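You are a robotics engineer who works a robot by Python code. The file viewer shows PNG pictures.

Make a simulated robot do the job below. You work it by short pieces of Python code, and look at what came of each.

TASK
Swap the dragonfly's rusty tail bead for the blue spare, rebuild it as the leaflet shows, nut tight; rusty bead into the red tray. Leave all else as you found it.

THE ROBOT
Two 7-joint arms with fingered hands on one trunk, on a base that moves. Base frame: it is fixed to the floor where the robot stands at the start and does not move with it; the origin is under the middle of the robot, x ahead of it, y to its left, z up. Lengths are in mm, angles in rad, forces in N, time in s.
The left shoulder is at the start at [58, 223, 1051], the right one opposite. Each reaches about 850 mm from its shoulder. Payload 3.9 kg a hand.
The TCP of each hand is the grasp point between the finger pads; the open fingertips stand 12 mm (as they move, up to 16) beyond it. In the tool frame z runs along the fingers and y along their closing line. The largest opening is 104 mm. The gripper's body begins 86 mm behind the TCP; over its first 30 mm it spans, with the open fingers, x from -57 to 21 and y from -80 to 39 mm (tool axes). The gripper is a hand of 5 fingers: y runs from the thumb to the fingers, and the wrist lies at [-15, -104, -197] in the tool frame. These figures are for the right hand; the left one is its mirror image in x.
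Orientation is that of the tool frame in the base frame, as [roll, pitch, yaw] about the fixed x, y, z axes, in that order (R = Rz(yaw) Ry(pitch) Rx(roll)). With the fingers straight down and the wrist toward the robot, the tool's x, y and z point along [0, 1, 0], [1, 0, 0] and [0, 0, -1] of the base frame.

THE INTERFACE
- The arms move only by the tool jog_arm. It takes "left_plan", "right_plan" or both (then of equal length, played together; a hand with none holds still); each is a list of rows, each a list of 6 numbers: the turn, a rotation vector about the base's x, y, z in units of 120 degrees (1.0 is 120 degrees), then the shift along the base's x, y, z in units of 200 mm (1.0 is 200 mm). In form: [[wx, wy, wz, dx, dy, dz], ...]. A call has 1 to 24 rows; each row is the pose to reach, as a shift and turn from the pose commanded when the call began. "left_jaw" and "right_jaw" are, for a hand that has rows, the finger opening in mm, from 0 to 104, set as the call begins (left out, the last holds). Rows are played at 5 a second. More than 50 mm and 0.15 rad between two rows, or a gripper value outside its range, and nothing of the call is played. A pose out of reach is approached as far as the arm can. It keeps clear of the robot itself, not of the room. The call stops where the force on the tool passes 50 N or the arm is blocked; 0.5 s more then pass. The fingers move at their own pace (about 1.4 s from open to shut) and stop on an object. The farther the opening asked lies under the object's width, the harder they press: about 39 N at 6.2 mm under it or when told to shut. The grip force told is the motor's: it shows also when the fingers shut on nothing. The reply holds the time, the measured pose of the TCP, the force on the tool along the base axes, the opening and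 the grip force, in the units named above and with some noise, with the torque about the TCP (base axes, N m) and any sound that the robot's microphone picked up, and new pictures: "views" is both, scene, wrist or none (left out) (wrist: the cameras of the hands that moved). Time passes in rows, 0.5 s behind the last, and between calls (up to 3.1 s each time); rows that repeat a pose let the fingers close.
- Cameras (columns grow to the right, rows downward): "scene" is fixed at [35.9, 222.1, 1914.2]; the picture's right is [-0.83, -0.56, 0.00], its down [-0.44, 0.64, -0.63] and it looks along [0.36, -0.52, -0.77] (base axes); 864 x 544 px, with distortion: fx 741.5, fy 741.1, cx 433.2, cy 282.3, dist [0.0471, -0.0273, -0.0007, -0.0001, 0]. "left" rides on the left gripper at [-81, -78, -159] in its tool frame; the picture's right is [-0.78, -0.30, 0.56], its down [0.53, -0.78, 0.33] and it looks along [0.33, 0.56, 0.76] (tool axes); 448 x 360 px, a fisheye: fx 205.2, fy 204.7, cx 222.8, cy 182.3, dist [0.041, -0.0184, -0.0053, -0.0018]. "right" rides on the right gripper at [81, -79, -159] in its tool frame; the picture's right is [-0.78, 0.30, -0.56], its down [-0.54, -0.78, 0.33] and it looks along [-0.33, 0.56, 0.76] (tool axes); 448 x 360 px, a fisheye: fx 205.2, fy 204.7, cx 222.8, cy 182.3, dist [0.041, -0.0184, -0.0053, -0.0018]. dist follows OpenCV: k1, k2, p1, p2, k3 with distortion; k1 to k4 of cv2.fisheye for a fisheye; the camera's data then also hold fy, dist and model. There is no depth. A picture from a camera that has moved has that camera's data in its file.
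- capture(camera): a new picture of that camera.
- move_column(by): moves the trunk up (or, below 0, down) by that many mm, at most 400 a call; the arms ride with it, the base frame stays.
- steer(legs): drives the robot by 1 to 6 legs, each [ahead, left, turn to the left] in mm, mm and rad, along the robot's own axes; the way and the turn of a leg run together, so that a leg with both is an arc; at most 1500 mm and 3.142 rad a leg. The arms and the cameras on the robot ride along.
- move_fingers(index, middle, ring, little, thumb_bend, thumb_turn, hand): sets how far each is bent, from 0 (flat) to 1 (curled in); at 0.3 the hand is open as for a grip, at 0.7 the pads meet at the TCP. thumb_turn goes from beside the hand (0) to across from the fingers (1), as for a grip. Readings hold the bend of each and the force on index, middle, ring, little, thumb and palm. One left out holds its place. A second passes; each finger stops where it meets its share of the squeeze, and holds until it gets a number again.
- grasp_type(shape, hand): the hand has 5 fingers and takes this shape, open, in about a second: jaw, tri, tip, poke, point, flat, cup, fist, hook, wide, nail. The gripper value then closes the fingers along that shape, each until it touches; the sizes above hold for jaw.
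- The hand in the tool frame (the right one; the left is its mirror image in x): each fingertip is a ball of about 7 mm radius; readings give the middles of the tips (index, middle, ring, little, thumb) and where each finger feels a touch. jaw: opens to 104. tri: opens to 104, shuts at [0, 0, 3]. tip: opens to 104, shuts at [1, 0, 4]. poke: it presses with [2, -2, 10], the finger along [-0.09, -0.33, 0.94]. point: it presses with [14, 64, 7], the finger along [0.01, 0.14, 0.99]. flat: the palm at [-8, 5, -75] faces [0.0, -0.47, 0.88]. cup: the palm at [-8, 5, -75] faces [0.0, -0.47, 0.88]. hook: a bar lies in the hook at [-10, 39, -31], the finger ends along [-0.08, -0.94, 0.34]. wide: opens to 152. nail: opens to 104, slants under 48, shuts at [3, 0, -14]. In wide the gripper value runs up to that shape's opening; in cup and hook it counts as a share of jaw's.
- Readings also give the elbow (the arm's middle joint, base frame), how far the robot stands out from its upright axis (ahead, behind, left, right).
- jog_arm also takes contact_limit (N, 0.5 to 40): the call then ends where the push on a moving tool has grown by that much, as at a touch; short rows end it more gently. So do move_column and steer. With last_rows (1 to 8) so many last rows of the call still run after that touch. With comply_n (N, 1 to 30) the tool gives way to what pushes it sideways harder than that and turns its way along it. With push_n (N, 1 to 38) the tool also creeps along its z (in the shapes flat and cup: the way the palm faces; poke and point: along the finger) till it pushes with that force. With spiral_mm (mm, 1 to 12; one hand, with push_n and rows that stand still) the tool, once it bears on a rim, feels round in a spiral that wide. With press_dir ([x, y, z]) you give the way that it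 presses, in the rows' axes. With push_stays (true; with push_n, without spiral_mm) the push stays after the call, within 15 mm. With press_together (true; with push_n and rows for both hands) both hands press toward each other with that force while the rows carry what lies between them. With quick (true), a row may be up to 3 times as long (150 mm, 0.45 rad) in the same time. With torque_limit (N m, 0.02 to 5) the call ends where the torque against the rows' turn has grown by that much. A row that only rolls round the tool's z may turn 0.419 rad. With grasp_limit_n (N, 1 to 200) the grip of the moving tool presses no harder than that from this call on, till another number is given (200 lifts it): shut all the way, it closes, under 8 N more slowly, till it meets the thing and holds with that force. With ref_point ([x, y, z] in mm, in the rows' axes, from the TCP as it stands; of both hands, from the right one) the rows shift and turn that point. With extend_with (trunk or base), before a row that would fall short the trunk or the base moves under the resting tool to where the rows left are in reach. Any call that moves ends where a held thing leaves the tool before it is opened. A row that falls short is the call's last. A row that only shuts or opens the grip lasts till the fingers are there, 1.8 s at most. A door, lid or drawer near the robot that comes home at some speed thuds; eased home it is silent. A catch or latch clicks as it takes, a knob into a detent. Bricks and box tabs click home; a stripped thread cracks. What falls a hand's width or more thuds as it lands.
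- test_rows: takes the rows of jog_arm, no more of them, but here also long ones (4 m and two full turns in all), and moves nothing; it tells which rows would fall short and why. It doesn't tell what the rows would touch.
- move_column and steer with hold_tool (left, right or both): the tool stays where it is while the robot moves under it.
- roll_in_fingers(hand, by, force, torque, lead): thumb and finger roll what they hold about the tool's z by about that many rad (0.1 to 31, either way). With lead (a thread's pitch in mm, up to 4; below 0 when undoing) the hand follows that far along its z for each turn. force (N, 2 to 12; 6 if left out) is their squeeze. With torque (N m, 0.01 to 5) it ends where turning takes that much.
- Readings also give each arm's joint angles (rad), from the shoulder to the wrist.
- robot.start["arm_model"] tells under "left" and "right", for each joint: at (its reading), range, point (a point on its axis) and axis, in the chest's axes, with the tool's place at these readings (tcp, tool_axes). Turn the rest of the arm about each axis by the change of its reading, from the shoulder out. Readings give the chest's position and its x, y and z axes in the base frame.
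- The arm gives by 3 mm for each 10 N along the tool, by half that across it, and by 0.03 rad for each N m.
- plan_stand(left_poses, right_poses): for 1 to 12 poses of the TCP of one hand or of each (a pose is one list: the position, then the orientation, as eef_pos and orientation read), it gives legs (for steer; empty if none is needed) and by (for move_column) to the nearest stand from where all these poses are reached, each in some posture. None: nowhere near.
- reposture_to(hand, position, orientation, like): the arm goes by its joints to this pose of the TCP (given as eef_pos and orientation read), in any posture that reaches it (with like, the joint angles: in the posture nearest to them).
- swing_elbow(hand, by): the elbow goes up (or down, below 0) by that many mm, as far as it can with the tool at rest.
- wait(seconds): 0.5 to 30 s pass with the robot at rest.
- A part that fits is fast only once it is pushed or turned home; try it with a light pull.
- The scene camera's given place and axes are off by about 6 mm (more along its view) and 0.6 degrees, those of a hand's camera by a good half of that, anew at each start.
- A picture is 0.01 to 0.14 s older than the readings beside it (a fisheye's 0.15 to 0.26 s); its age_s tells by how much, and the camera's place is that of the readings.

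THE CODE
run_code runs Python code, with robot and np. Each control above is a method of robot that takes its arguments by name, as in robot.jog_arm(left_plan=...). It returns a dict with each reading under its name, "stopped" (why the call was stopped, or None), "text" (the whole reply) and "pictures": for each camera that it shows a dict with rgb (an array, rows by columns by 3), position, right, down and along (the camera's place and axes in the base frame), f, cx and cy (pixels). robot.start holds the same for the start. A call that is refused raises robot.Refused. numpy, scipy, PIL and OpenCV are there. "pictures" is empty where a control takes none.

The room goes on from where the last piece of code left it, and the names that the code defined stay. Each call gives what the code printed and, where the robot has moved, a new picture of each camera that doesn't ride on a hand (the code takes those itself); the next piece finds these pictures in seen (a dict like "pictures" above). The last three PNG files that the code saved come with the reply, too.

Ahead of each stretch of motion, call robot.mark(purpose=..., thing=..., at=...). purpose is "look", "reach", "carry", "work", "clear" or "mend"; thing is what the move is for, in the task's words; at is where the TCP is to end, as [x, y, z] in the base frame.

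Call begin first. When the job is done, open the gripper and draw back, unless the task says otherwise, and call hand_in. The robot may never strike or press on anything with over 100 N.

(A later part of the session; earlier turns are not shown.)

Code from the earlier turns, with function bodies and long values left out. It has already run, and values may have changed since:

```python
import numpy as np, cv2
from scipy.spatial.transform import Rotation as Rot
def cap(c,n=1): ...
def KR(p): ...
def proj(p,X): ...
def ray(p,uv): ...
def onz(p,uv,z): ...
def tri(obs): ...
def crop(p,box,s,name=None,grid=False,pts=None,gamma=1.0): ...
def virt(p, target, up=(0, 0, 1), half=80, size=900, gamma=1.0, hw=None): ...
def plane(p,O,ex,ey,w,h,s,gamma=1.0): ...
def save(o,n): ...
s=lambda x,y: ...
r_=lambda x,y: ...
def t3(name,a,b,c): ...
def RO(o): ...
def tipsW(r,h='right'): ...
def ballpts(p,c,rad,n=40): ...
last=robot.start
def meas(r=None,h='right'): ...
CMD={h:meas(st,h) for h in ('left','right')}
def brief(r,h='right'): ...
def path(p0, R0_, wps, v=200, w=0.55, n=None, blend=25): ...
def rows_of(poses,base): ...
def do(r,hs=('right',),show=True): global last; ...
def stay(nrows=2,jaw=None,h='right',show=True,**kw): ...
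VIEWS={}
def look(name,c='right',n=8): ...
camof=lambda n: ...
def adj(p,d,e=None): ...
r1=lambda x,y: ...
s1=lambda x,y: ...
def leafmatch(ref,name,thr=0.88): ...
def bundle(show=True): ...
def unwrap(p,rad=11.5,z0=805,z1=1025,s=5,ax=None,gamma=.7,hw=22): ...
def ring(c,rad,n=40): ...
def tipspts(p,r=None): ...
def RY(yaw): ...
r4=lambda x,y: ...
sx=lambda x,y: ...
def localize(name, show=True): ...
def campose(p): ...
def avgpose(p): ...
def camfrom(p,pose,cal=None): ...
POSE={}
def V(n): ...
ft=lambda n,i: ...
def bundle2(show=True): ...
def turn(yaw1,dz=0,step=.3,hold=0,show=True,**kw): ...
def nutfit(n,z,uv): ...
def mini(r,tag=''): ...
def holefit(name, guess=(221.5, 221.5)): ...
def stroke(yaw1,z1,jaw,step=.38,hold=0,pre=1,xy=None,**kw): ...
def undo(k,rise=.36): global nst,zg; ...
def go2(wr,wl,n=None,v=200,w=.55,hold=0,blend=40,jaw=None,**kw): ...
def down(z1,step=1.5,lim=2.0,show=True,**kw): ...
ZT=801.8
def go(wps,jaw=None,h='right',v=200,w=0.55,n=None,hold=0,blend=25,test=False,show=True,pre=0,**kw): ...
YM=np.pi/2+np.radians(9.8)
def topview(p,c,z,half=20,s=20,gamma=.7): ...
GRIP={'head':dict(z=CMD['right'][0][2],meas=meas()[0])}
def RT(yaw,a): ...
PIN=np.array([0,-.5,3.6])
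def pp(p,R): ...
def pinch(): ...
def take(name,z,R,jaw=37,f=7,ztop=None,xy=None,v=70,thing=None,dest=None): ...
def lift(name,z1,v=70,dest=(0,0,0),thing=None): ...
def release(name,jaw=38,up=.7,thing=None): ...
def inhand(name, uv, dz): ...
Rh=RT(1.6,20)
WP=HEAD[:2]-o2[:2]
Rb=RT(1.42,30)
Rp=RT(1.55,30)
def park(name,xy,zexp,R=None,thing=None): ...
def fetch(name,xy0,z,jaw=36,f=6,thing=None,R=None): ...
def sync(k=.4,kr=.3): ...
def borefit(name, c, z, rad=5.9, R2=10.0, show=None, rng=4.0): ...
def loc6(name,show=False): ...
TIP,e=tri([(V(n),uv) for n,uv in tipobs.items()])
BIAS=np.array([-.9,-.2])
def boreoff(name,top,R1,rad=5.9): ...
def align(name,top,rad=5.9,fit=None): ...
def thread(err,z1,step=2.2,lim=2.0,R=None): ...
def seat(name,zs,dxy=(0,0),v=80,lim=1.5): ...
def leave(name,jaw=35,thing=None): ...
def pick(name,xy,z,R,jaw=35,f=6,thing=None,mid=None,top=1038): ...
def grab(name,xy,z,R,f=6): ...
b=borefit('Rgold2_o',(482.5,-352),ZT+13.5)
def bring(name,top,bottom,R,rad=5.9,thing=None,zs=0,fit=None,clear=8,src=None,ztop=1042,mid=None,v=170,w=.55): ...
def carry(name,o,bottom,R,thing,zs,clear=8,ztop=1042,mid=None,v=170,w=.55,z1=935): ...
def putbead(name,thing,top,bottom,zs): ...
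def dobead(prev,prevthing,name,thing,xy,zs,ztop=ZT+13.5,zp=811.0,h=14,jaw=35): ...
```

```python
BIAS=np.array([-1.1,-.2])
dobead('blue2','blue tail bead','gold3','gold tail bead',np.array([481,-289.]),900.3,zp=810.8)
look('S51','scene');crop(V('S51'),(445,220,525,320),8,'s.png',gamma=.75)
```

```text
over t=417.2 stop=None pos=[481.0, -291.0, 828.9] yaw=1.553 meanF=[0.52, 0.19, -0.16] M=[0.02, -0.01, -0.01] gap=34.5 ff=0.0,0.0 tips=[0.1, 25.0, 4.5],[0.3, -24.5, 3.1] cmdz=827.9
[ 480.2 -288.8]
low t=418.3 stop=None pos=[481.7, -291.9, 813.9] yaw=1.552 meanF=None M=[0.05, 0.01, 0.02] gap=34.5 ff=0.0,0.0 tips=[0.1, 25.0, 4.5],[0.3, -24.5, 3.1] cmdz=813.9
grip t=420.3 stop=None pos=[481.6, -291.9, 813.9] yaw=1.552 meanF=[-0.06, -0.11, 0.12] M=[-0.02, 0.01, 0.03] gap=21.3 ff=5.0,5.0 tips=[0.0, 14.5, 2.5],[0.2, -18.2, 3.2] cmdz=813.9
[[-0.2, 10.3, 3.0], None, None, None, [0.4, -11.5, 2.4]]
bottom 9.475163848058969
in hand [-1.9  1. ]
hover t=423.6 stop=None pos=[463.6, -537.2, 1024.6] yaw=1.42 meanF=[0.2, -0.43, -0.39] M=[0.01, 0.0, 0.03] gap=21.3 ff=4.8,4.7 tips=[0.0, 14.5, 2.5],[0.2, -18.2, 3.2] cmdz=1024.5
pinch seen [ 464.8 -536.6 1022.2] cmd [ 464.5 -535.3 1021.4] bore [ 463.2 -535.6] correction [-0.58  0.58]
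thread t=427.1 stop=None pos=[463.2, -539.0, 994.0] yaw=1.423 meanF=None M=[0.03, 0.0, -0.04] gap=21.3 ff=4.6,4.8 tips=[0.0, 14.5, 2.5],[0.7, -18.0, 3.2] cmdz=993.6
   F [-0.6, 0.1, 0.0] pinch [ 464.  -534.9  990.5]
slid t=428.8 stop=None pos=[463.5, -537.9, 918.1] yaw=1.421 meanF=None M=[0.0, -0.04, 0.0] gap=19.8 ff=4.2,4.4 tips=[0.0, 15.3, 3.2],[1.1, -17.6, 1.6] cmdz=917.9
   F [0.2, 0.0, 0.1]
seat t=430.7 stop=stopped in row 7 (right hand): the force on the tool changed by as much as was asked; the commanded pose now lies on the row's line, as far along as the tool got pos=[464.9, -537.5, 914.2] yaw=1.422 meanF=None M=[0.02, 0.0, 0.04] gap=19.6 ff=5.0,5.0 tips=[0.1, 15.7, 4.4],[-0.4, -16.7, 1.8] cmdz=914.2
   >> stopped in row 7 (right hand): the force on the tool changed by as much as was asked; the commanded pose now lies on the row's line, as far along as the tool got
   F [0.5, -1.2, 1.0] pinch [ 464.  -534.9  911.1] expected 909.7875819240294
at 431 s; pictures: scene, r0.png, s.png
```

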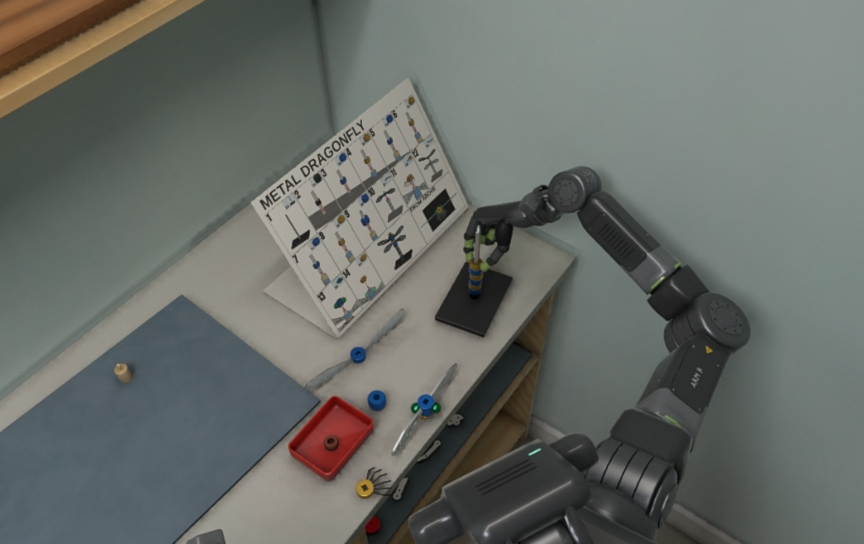

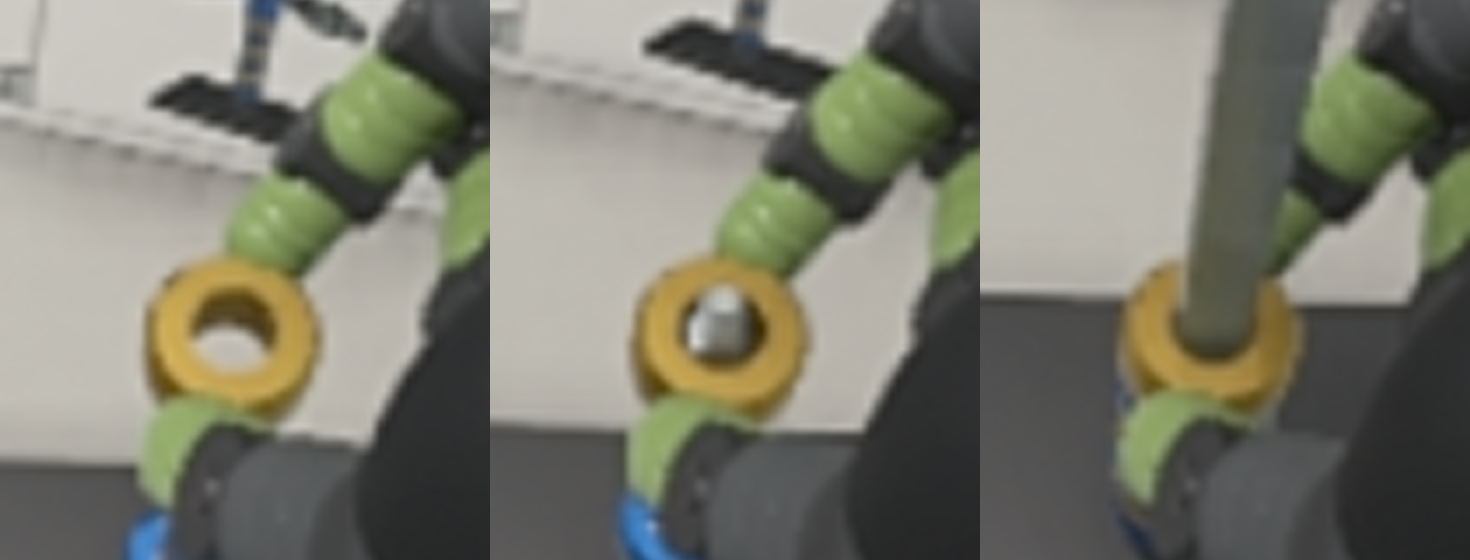

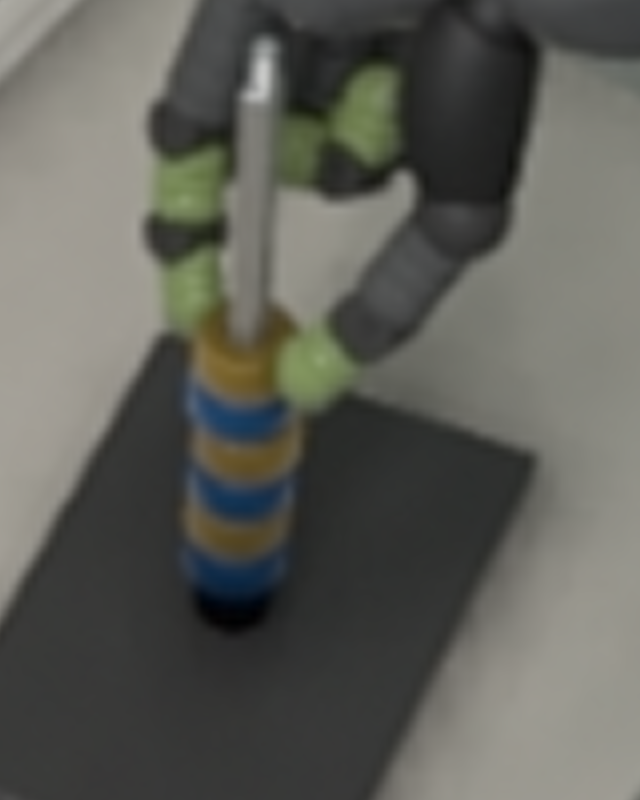

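```python
b0=borefit('Rthorax_r',(482,-252),801.3+22.5);print(b0)
dobead('gold3','gold tail bead','thorax','thorax',b0+[.5,0],915.0,ztop=801.3+22.5,zp=813.0,h=22.5,jaw=41)
look('S52','scene');crop(V('S52'),(445,210,525,320),8,'s.png',gamma=.75)
```

```text
[ 482.4 -251. ]
over t=436.6 stop=None pos=[482.8, -252.9, 829.2] yaw=1.548 meanF=[0.43, 0.3, 0.19] M=[0.01, 0.01, -0.01] gap=39.0 ff=0.0,0.0 tips=[0.2, 26.7, 4.4],[-0.2, -29.2, 3.1] cmdz=830.1
[ 481.7 -252.2]
low t=437.8 stop=None pos=[485.1, -253.4, 816.3] yaw=1.548 meanF=None M=[0.01, 0.02, 0.0] gap=39.0 ff=0.1,0.1 tips=[0.2, 26.7, 4.4],[-0.2, -29.2, 3.1] cmdz=816.1
grip t=439.6 stop=None pos=[485.5, -253.0, 815.9] yaw=1.546 meanF=[0.0, -0.02, 0.08] M=[0.0, 0.01, 0.01] gap=26.5 ff=5.3,5.3 tips=[0.1, 20.9, 4.3],[0.0, -20.1, 2.9] cmdz=816.1
[[0.5, 15.9, 4.1], None, None, None, [0.8, -14.2, 2.5]]
bottom 11.476545982806442
in hand [ 0.7 -0.5]
hover t=443.1 stop=None pos=[463.0, -536.0, 1026.6] yaw=1.423 meanF=[-0.3, -0.29, -0.62] M=[0.01, -0.02, -0.04] gap=26.7 ff=5.2,5.1 tips=[0.1, 20.1, 3.5],[0.0, -20.1, 2.9] cmdz=1026.6
pinch seen [ 462.7 -534.4 1023.4] cmd [ 461.9 -533.8 1023.5] bore [ 463.3 -535.2] correction [-0.68  0.24]
thread t=447.1 stop=None pos=[462.5, -533.9, 995.2] yaw=1.421 meanF=None M=[0.02, 0.0, -0.02] gap=26.6 ff=5.3,5.3 tips=[0.1, 20.1, 3.5],[-0.6, -18.5, 2.6] cmdz=995.7
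   F [0.9, -0.6, -0.2] pinch [ 461.3 -533.6  992.6]
slid t=448.8 stop=None pos=[462.2, -535.8, 935.1] yaw=1.421 meanF=None M=[-0.01, 0.0, -0.01] gap=26.6 ff=5.3,5.2 tips=[0.1, 20.1, 3.5],[-0.6, -18.5, 2.6] cmdz=934.7
   F [-0.4, -0.3, -0.4]
seat t=450.2 stop=stopped in row 5 (right hand): the force on the tool changed by as much as was asked; the commanded pose now lies on the row's line, as far along as the tool got pos=[462.0, -535.4, 931.8] yaw=1.421 meanF=None M=[-0.02, 0.0, -0.01] gap=26.3 ff=5.5,5.4 tips=[0.1, 20.1, 3.5],[-0.6, -18.5, 2.6] cmdz=931.8
   >> stopped in row 5 (right hand): the force on the tool changed by as much as was asked; the commanded pose now lies on the row's line, as far along as the tool got
   F [-0.5, 0.6, -1.4] pinch [ 461.3 -533.6  928.7] expected 926.5882729914033
at 450 s; pictures: scene, r0.png, s.png
```

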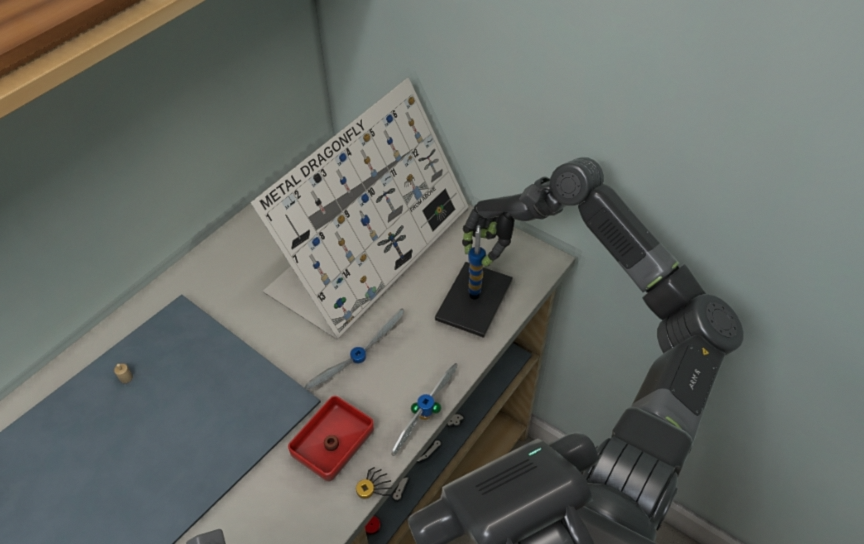

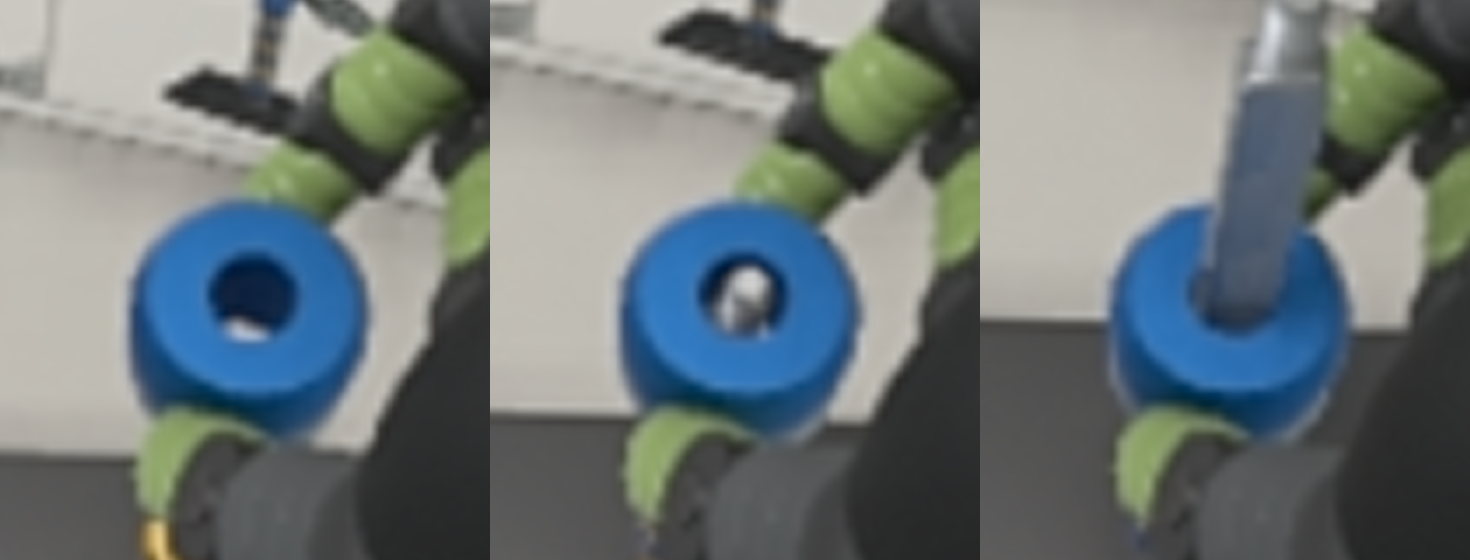

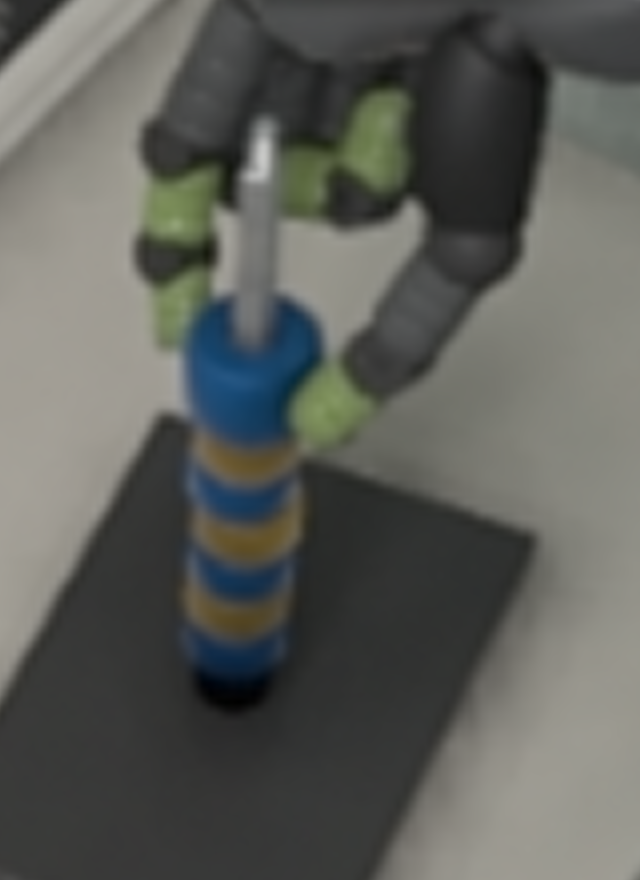

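```python
def sqfit(name,c,z,yaw0,side=8.6,ro=None,rng=4.0,dy=np.arange(-12,12.1,1.5)):
    p=V(name);s_=6;half=24
    im=plane(p,(c[0]+half,c[1]+half,z),(0,-1,0),(-1,0,0),2*half,2*half,s_,1.0).astype(np.float32)
    g=np.arange(-rng,rng+.01,.2);gx,gy=np.meshgrid(g,g,indexing='ij');best=(-1,)
    def smp(P):
        u=((half-(gy.reshape(-1,1)+P[:,1]))*s_).astype(np.float32);v=((half-(gx.reshape(-1,1)+P[:,0]))*s_).astype(np.float32)
        return cv2.remap(im,u,v,cv2.INTER_LINEAR)
    for d in dy:
        a=yaw0+np.radians(d);Pi=[];Po=[]
        for k in range(4):
            n=np.array([np.cos(a+k*np.pi/2),np.sin(a+k*np.pi/2)]);t=np.array([-n[1],n[0]])
            for q in np.linspace(-.36,.36,8)*side: Pi.append(n*(side/2-.8)+t*q);Po.append(n*(side/2+.8)+t*q)
        sc=np.sqrt(np.linalg.norm(smp(np.array(Pi))-smp(np.array(Po)),axis=2)).mean(1)
        i=np.argmax(sc)
        if sc[i]>best[0]: best=(sc[i],np.array([c[0]+gx.ravel()[i],c[1]+gy.ravel()[i]]),a)
    return best[1],best[2]
def sqpts(c,z,a,side=8.6):
    P=[]
    for k in range(4):
        n=np.array([np.cos(a+k*np.pi/2),np.sin(a+k*np.pi/2)]);t=np.array([-n[1],n[0]])
        for q in np.linspace(-.5,.5,4)*side: P.append(np.r_[c+n*side/2+t*q,z])
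    return np.array(P)
leave('thorax',jaw=41)
pick('lower',WP,843,Rh,jaw=38,thing='lower wings',mid=[pp((440,-420,1038),RT(1.52,24))])
ZH=832.3+12.5
c,a=sqfit('Rlower_o',WP,ZH,1.6);print(c,a,sqfit('Rlower_r',WP,ZH,1.6))
p=V('Rlower_o');crop(p,(90,150,270,280),7,'r0.png',gamma=.8,pts=np.vstack([proj(p,sqpts(c,ZH,a)),proj(p,ring(np.r_[c,ZH],13,24))]))
# reference pictures from the taking apart
for n,top in (('Rlower_l',5.5),('Rupper_l',5.5),('Rlegs_l',3.7),('R21',9.5)):
    pos,R=loc6(n,True);cc=pos+R@PIN;print(n,cc.round(1),sqfit(n,cc[:2],cc[2]+top,YM))
```

```text
over t=456.4 stop=None pos=[402.1, -278.8, 859.6] yaw=1.602 meanF=[-0.09, -0.09, -0.28] M=[0.01, 0.01, -0.01] gap=37.0 ff=0.0,0.0 tips=[0.0, 26.2, 3.7],[-0.4, -27.0, 3.5] cmdz=860.4
[ 400.71563331 -279.91492334] 1.5738200612200852 (array([ 399.71563331, -278.71492334]), np.float64(1.4952802448803404))
Rlower_l 59 shift [ 0.3  -0.46  0.1 ] [-0.8  0.3  0.5] rms px 0.07
Rlower_l [ 463.8 -534.7 1029.8] (array([ 463.03684651, -535.45710924]), np.float64(1.663298777150596))
Rupper_l 59 shift [ 0.35 -1.26 -0.28] [-0.5  0.   0.1] rms px 0.03
Rupper_l [ 464.6 -534.5 1028.4] (array([ 465.55885281, -533.47226181]), np.float64(1.715658654710426))
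Rlegs_l 71 shift [-0.06 -0.54  0.41] [-2.6 -0.7 -0.7] rms px 0.14
Rlegs_l [ 464.  -535.5 1026.8] (array([ 462.97434096, -536.06759929]), np.float64(1.715658654710426))
R21 60 shift [ 0.72 -1.   -0.1 ] [-0.2 -0.1 -0.2] rms px 0.04
R21 [ 463.3 -534.5 1028.2] (array([ 462.32845373, -536.47830286]), np.float64(1.7418385934903409))
at 456 s; pictures: scene, r0.png
```

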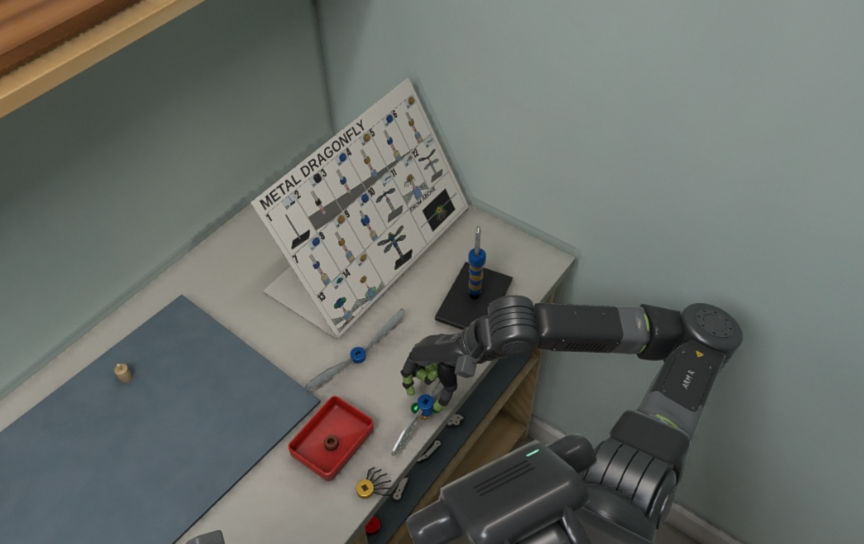

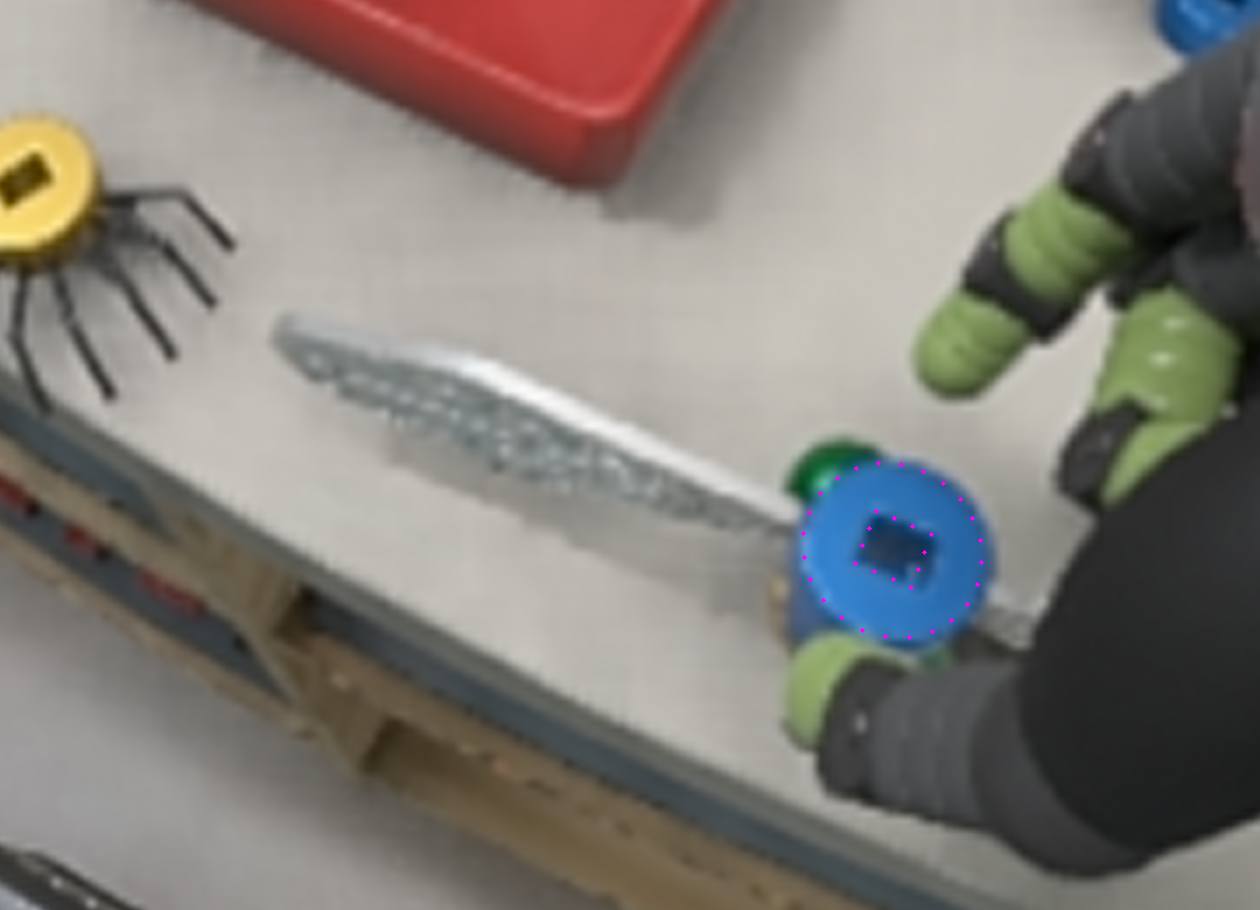

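```python
ims=[]
for n,cc,z,y0 in (('Rlower_o',WP,ZH,1.6),('Rlower_l',None,5.5,YM),('Rupper_l',None,5.5,YM),('Rlegs_l',None,3.7,YM),('R21',None,9.5,YM)):
    if cc is None:
        pos,R=POSE[n];c0=pos+R@PIN;cc=c0[:2];z=c0[2]+z
    c,a=sqfit(n,cc,z,y0,side=9.4);print(n,c.round(1),round(a,3),'vs tip',(c-TIP[:2]).round(1))
    p=V(n);u=proj(p,np.r_[c,z])[0]
    ims.append(crop(p,(u[0]-18,u[1]-18,u[0]+18,u[1]+18),9,gamma=.8,pts=np.vstack([proj(p,sqpts(c,z,a,9.4)),proj(p,ring(np.r_[c,z],13.6 if n!='R21' else 11,24))]))[:320,:320])
save(np.hstack(ims),'r0.png')
c,a=sqfit('Rlower_o',WP,ZH,1.6,side=9.4)
X=onz(V('Rlower_o'),(90+282/7,150+328/7),ZH-19.5);print(X,np.arctan2(*(X[:2]-c)[::-1]),np.linalg.norm(X[:2]-c))
pos,R=POSE['Rlower_l'];c0=pos+R@PIN
X=onz(V('Rlower_l'),(60+(1104-840)/4,100+366/4),c0[2]+5.5-19.5);print(X,np.arctan2(*(X[:2]-[463,-535.4])[::-1]),YM)
```

```text
Rlower_o [ 400.7 -280.1] 1.521 vs tip [-63.  254.7]
Rlower_l [ 463.  -536.3] 1.82 vs tip [-0.7 -1.5]
Rupper_l [ 465.6 -533.7] 1.768 vs tip [1.9 1.1]
Rlegs_l [ 463.  -535.9] 1.716 vs tip [-0.7 -1.1]
R21 [ 462.3 -536.5] 1.742 vs tip [-1.4 -1.7]
[ 398.61892368 -180.6055342   825.3       ] 1.5918636797813888 99.53147601791309
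[ 443.50535135 -438.3303555  1015.782599  ] 1.7689913406892064 1.7418385934903409
at 456 s; pictures: r0.png
```

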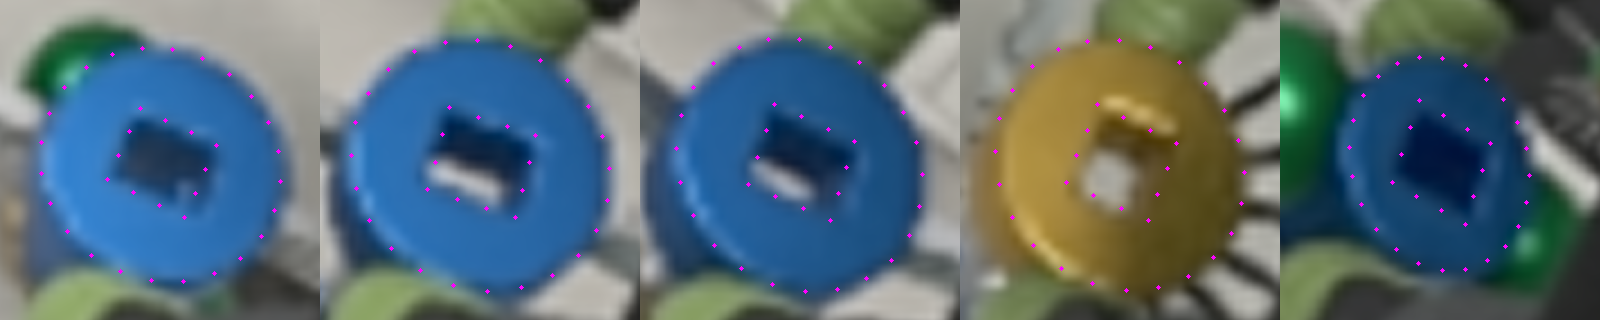

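```python
def sqfit2(name,c,z,yaw0,ro=13.6,side=8.9):
    return sqfit(name,c,z,yaw0,side=side,dy=np.array([-2.,0,2]))[0]
c=sqfit2('Rlower_o',WP,ZH,1.585);print(c)
r=grab('lower',c+[.5,0],840.0,Rh,f=7)
pos,R=avgpose(VIEWS['Rlower_p']);c0=pos+R@PIN;top=ZH-c0[2]
cs=sqfit2('Rlower_p',c0[:2],ZH,1.585);print('top',top,'in hand',cs-c0[:2])
Rw3=RT(YM+.012,20)
o=(Rw3@R.T@np.r_[cs-c0[:2],top])[:2]
BIAS=np.array([-.8,-.4])
r=carry('lower',o,12.5-top,Rw3,'lower wings',944.5,clear=10,ztop=1050,mid=[pp((425,-400,1050),RT(1.68,20))],v=160,w=.4,z1=930)
err,bb,cc=align('Rlower_h',top,fit=lambda n,c,z,rad:sqfit2(n,c,z,YM))
p=V('Rlower_h');look('S53','scene')
crop(p,(100,160,270,280),7,'r0.png',gamma=.8,pts=np.vstack([proj(p,sqpts(bb,cc[2]+top,YM,8.9)),proj(p,[np.r_[bb+99.5*np.array([np.cos(YM),np.sin(YM)]),cc[2]+top-19.5]])]))
p=V('S53');crop(p,(445,180,515,280),9,'s.png',gamma=.75,pts=np.vstack([proj(p,[np.r_[TIP[:2],z] for z in np.r_[np.arange(960,1005,5),cc[2]+top]])]))
```

```text
[ 400.71563331 -279.91492334]
low t=457.5 stop=None pos=[401.9, -280.9, 842.7] yaw=1.604 meanF=None M=[0.0, -0.03, -0.01] gap=37.0 ff=0.0,0.0 tips=[0.0, 26.2, 3.7],[-0.4, -27.0, 3.5] cmdz=843.4
grip t=459.3 stop=None pos=[401.9, -280.8, 842.9] yaw=1.6 meanF=[-0.03, -0.04, -0.01] M=[0.0, 0.01, 0.0] gap=23.0 ff=3.8,3.7 tips=[0.3, 19.2, 3.4],[-1.2, -20.3, 3.8] cmdz=843.4
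[[-1.2, 13.5, 3.4], None, None, None, [0.1, -14.2, 3.1]]
top 5.234803720860327 in hand [ 0.8 -0.2]
hover t=463.8 stop=None pos=[464.3, -535.3, 1023.7] yaw=1.755 meanF=[0.02, 0.08, -0.57] M=[-0.01, -0.02, 0.01] gap=22.9 ff=3.2,3.3 tips=[0.3, 19.2, 3.4],[-1.2, -20.3, 3.8] cmdz=1024.6
pinch seen [ 463.6 -535.8 1020.5] cmd [ 462.1 -534.4 1021.2] bore [ 464.4 -536.2] correction [-1.51  1.01]
at 464 s; pictures: scene, r0.png, s.png
```

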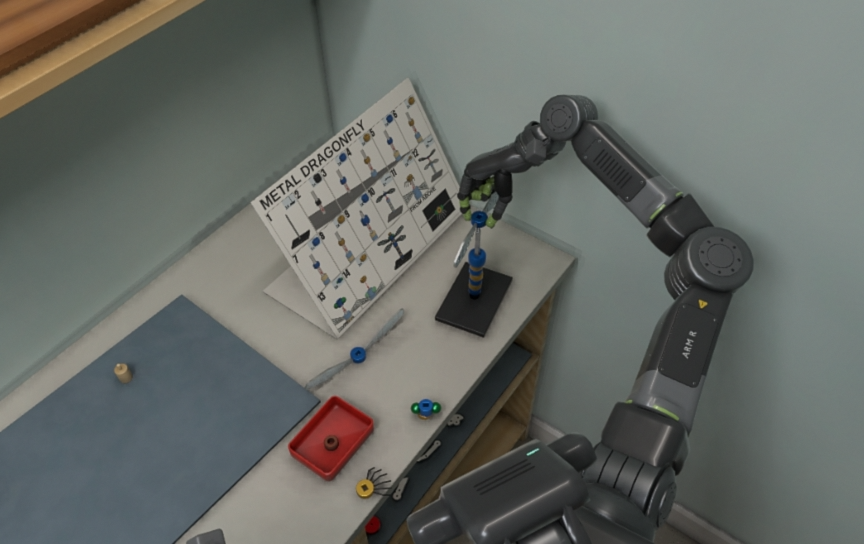

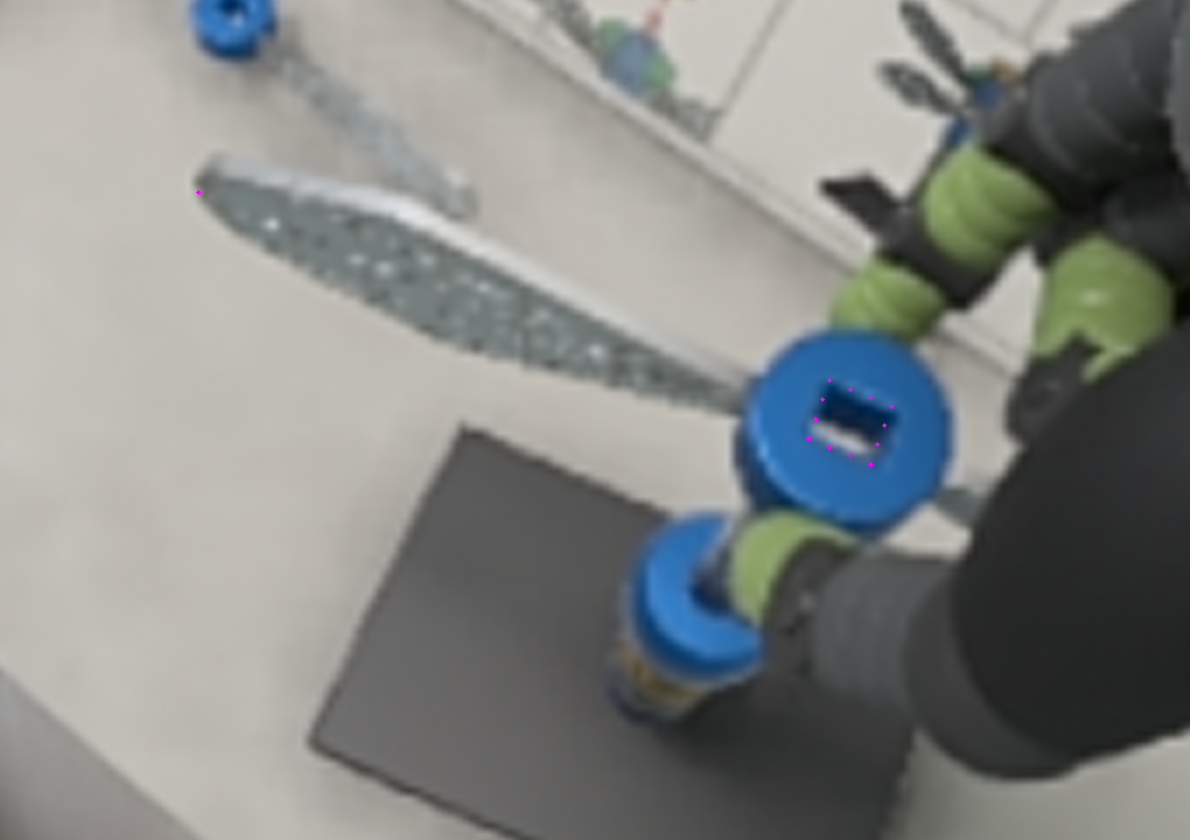

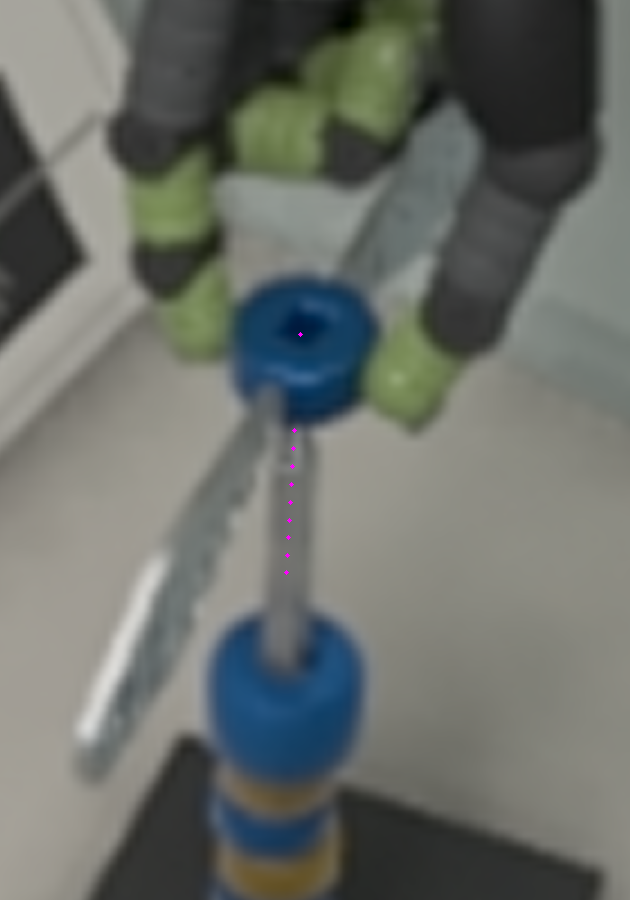

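```python
def rez(dyaw):
    c=pinch();R=Rot.from_rotvec([0,0,dyaw]).as_matrix()@CMD['right'][1]
    return R,(c-R@PIN-CMD['right'][0])[:2]
Rn,d=rez(.02)
r=thread(err*.85+d,991,step=1.6,lim=1.6,R=Rn)
look('Rlower_t');p=V('Rlower_t')
crop(p,(100,160,270,280),7,'r0.png',gamma=.8)
```

```text
thread t=466.1 stop=stopped in row 9 (right hand): the force on the tool changed by as much as was asked; the commanded pose now lies on the row's line, as far along as the tool got pos=[463.3, -534.5, 1015.2] yaw=1.772 meanF=None M=[0.01, -0.02, -0.03] gap=23.3 ff=3.7,3.6 tips=[0.3, 19.2, 3.4],[-0.8, -19.5, 2.9] cmdz=1015.2
   >> stopped in row 9 (right hand): the force on the tool changed by as much as was asked; the commanded pose now lies on the row's line, as far along as the tool got
   F [0.7, 0.0, 0.2] pinch [ 460.8 -533.6 1011.8]
at 466 s; pictures: scene, r0.png
```

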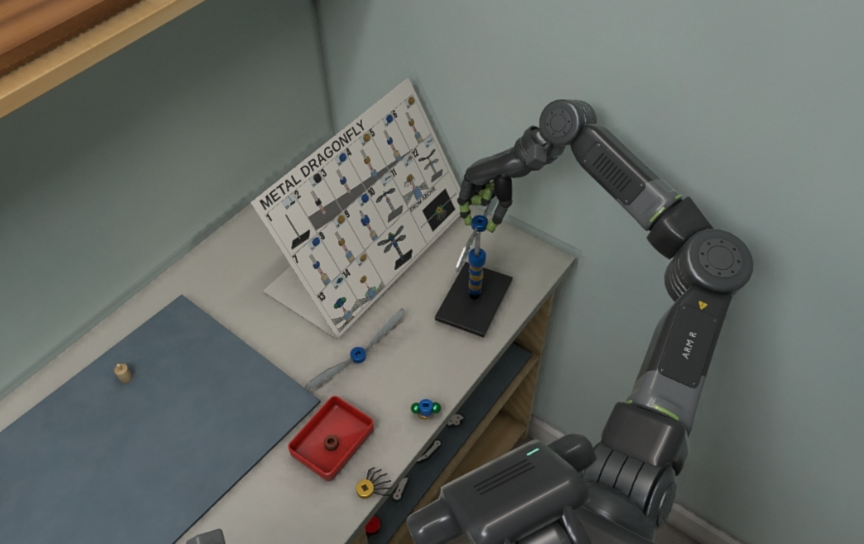

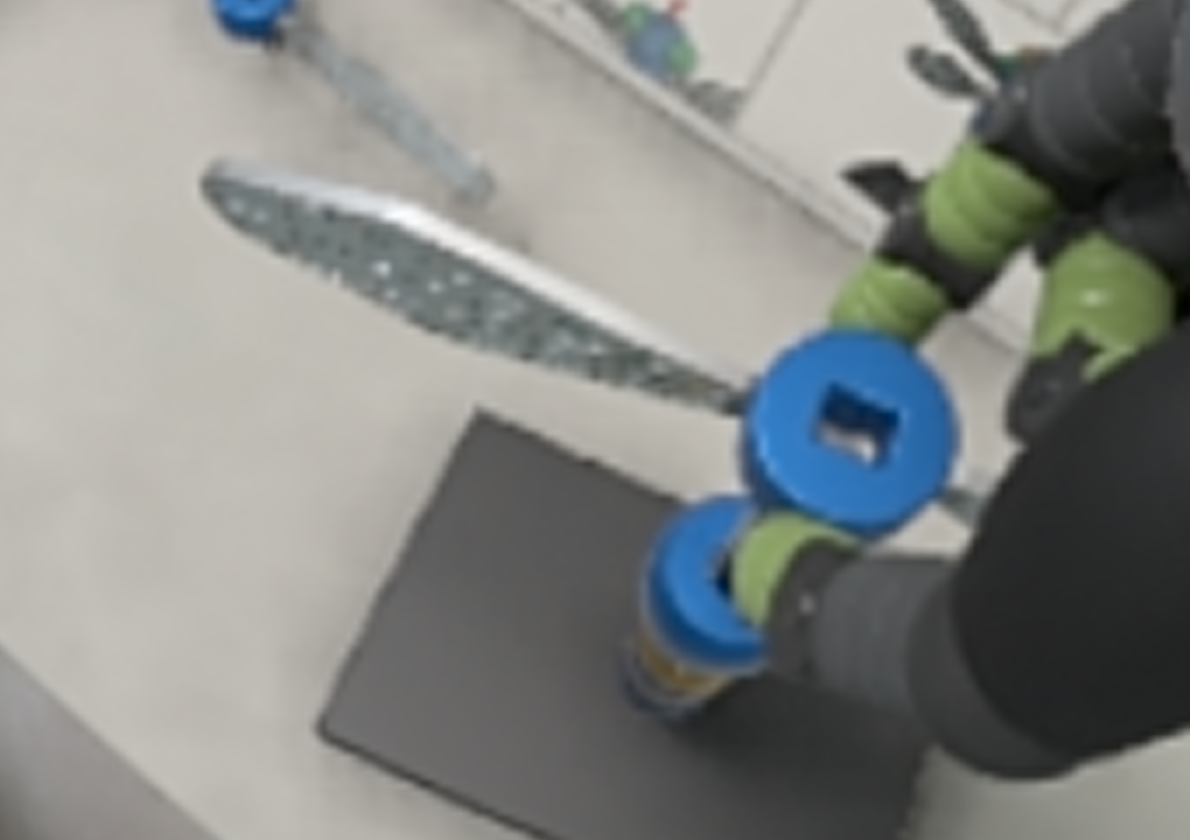

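```python
look('Rlower_t',n=16)
err,bb,cc=align('Rlower_t',top,fit=lambda n,c,z,rad:sqfit2(n,c,z,YM))
p=V('Rlower_t')
a=crop(p,(203,202,239,238),20,gamma=.8)
b_=crop(p,(203,202,239,238),20,gamma=.8,pts=np.vstack([proj(p,sqpts(bb,cc[2]+top,YM,8.9)),proj(p,sqpts(bb,cc[2]+top-12.5,YM,8.9)),proj(p,ring(TIP,2.5,16))]))
save(np.hstack([a,b_]),'r0.png')
look('S54','scene',12)
p=V('S54');crop(p,(460,200,500,250),16,'s.png',gamma=.75,pts=np.vstack([proj(p,[np.r_[TIP[:2],z] for z in np.r_[np.arange(960,1005,5),cc[2]+top]])]))
```

```text
pinch seen [ 461.8 -534.1 1011.8] cmd [ 460.8 -533.6 1011.8] bore [ 462.4 -534.9] correction [ 0.47 -0.26]
at 466 s; pictures: r0.png, s.png
```

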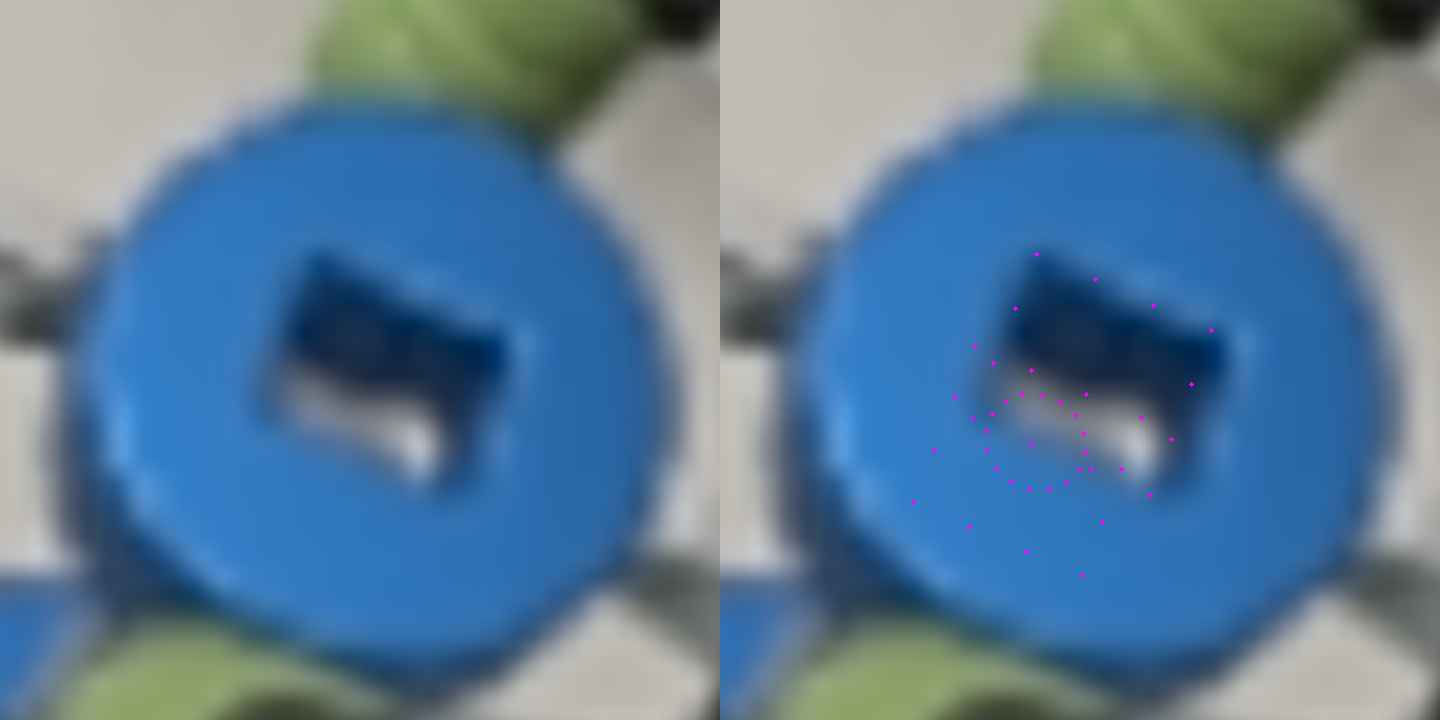

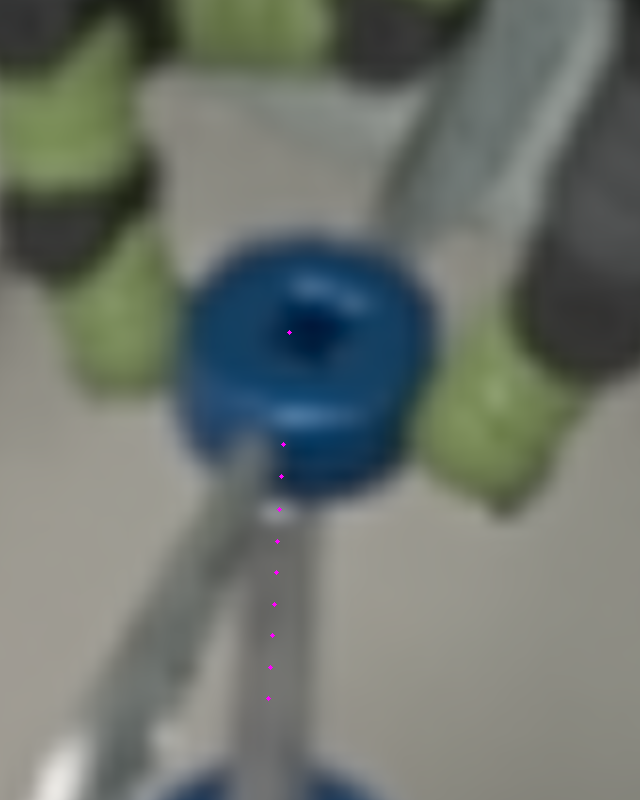

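```python
BIAS=np.array([-.1,.1])
r=thread(np.array([1.3,.8]),991,step=1.5,lim=1.8)
look('Rlower_t2');p=V('Rlower_t2')
crop(p,(100,160,270,280),7,'r0.png',gamma=.8)
```

```text
thread t=469.4 stop=None pos=[462.9, -534.4, 994.5] yaw=1.772 meanF=None M=[-0.02, -0.01, 0.02] gap=22.6 ff=3.7,3.3 tips=[0.3, 19.2, 3.4],[0.4, -21.2, 3.2] cmdz=994.4
   F [0.6, 0.8, -0.8] pinch [ 462.1 -532.8  991. ]
at 469 s; pictures: scene, r0.png
```

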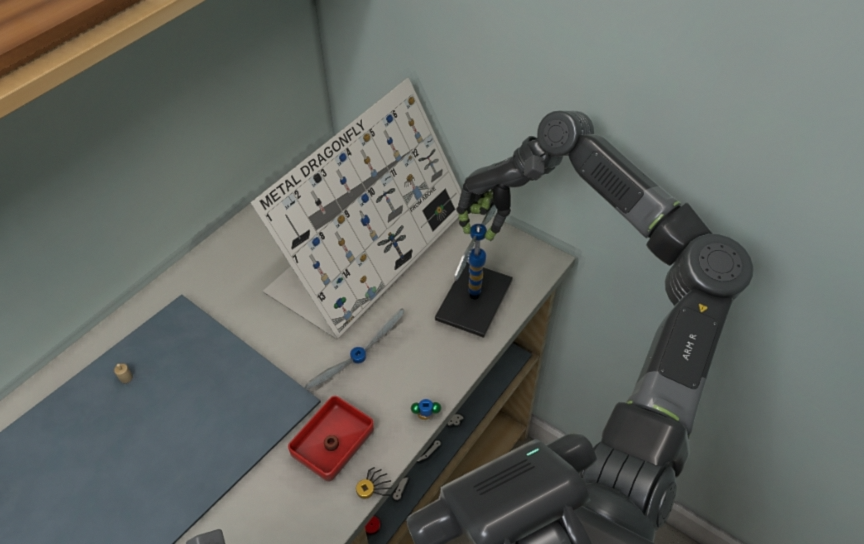

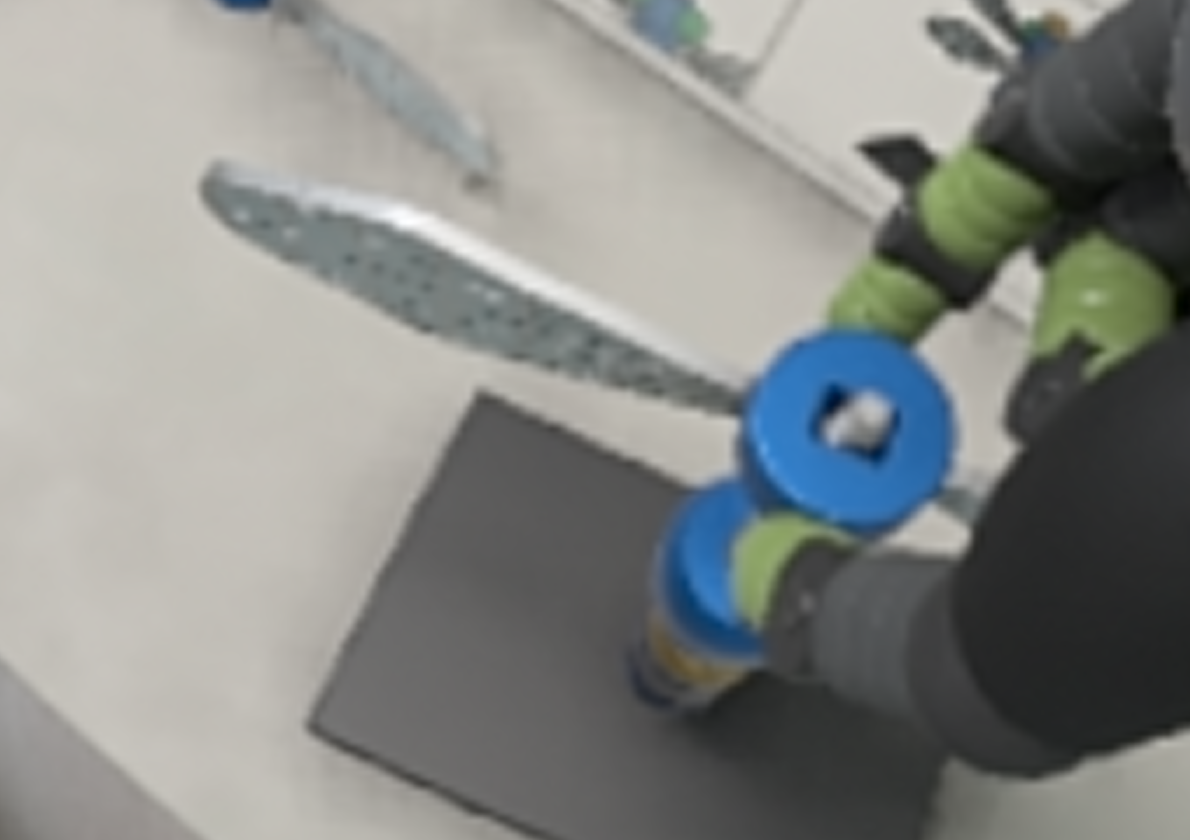

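```python
print(align('Rlower_t2',top,fit=lambda n,c,z,rad:sqfit2(n,c,z,YM))[0])
seat('lower',944.5,v=55,lim=2.0)
look('S55','scene')
save(np.hstack([crop(V(n),(100,150,270,280),5,gamma=.8) for n in ('Rlower_s','Rlower_g')]),'r0.png')
crop(V('S55'),(435,190,525,320),7,'s.png',gamma=.75)
```

```text
pinch seen [ 463.1 -533.3  992.8] cmd [ 462.1 -532.8  991. ] bore [ 464.5 -535.7] correction [-0.91  0.96]
[-0.91467893  0.95895676]
slid t=470.9 stop=None pos=[462.5, -534.3, 953.4] yaw=1.772 meanF=None M=[0.01, -0.01, -0.02] gap=22.6 ff=3.7,3.3 tips=[0.3, 19.2, 3.4],[0.4, -21.2, 3.2] cmdz=952.9
   F [0.2, -0.5, -0.3]
seat t=473.0 stop=stopped in row 8 (right hand): the force on the tool changed by as much as was asked; the commanded pose now lies on the row's line, as far along as the tool got pos=[463.4, -534.1, 948.0] yaw=1.772 meanF=None M=[0.0, -0.01, -0.03] gap=21.1 ff=3.7,3.7 tips=[0.3, 19.2, 3.4],[1.2, -19.6, 2.2] cmdz=948.0
   >> stopped in row 8 (right hand): the force on the tool changed by as much as was asked; the commanded pose now lies on the row's line, as far along as the tool got
   F [-0.2, 0.2, 0.5] pinch [ 462.1 -532.8  944.6] expected 944.5
at 473 s; pictures: scene, r0.png, s.png
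```

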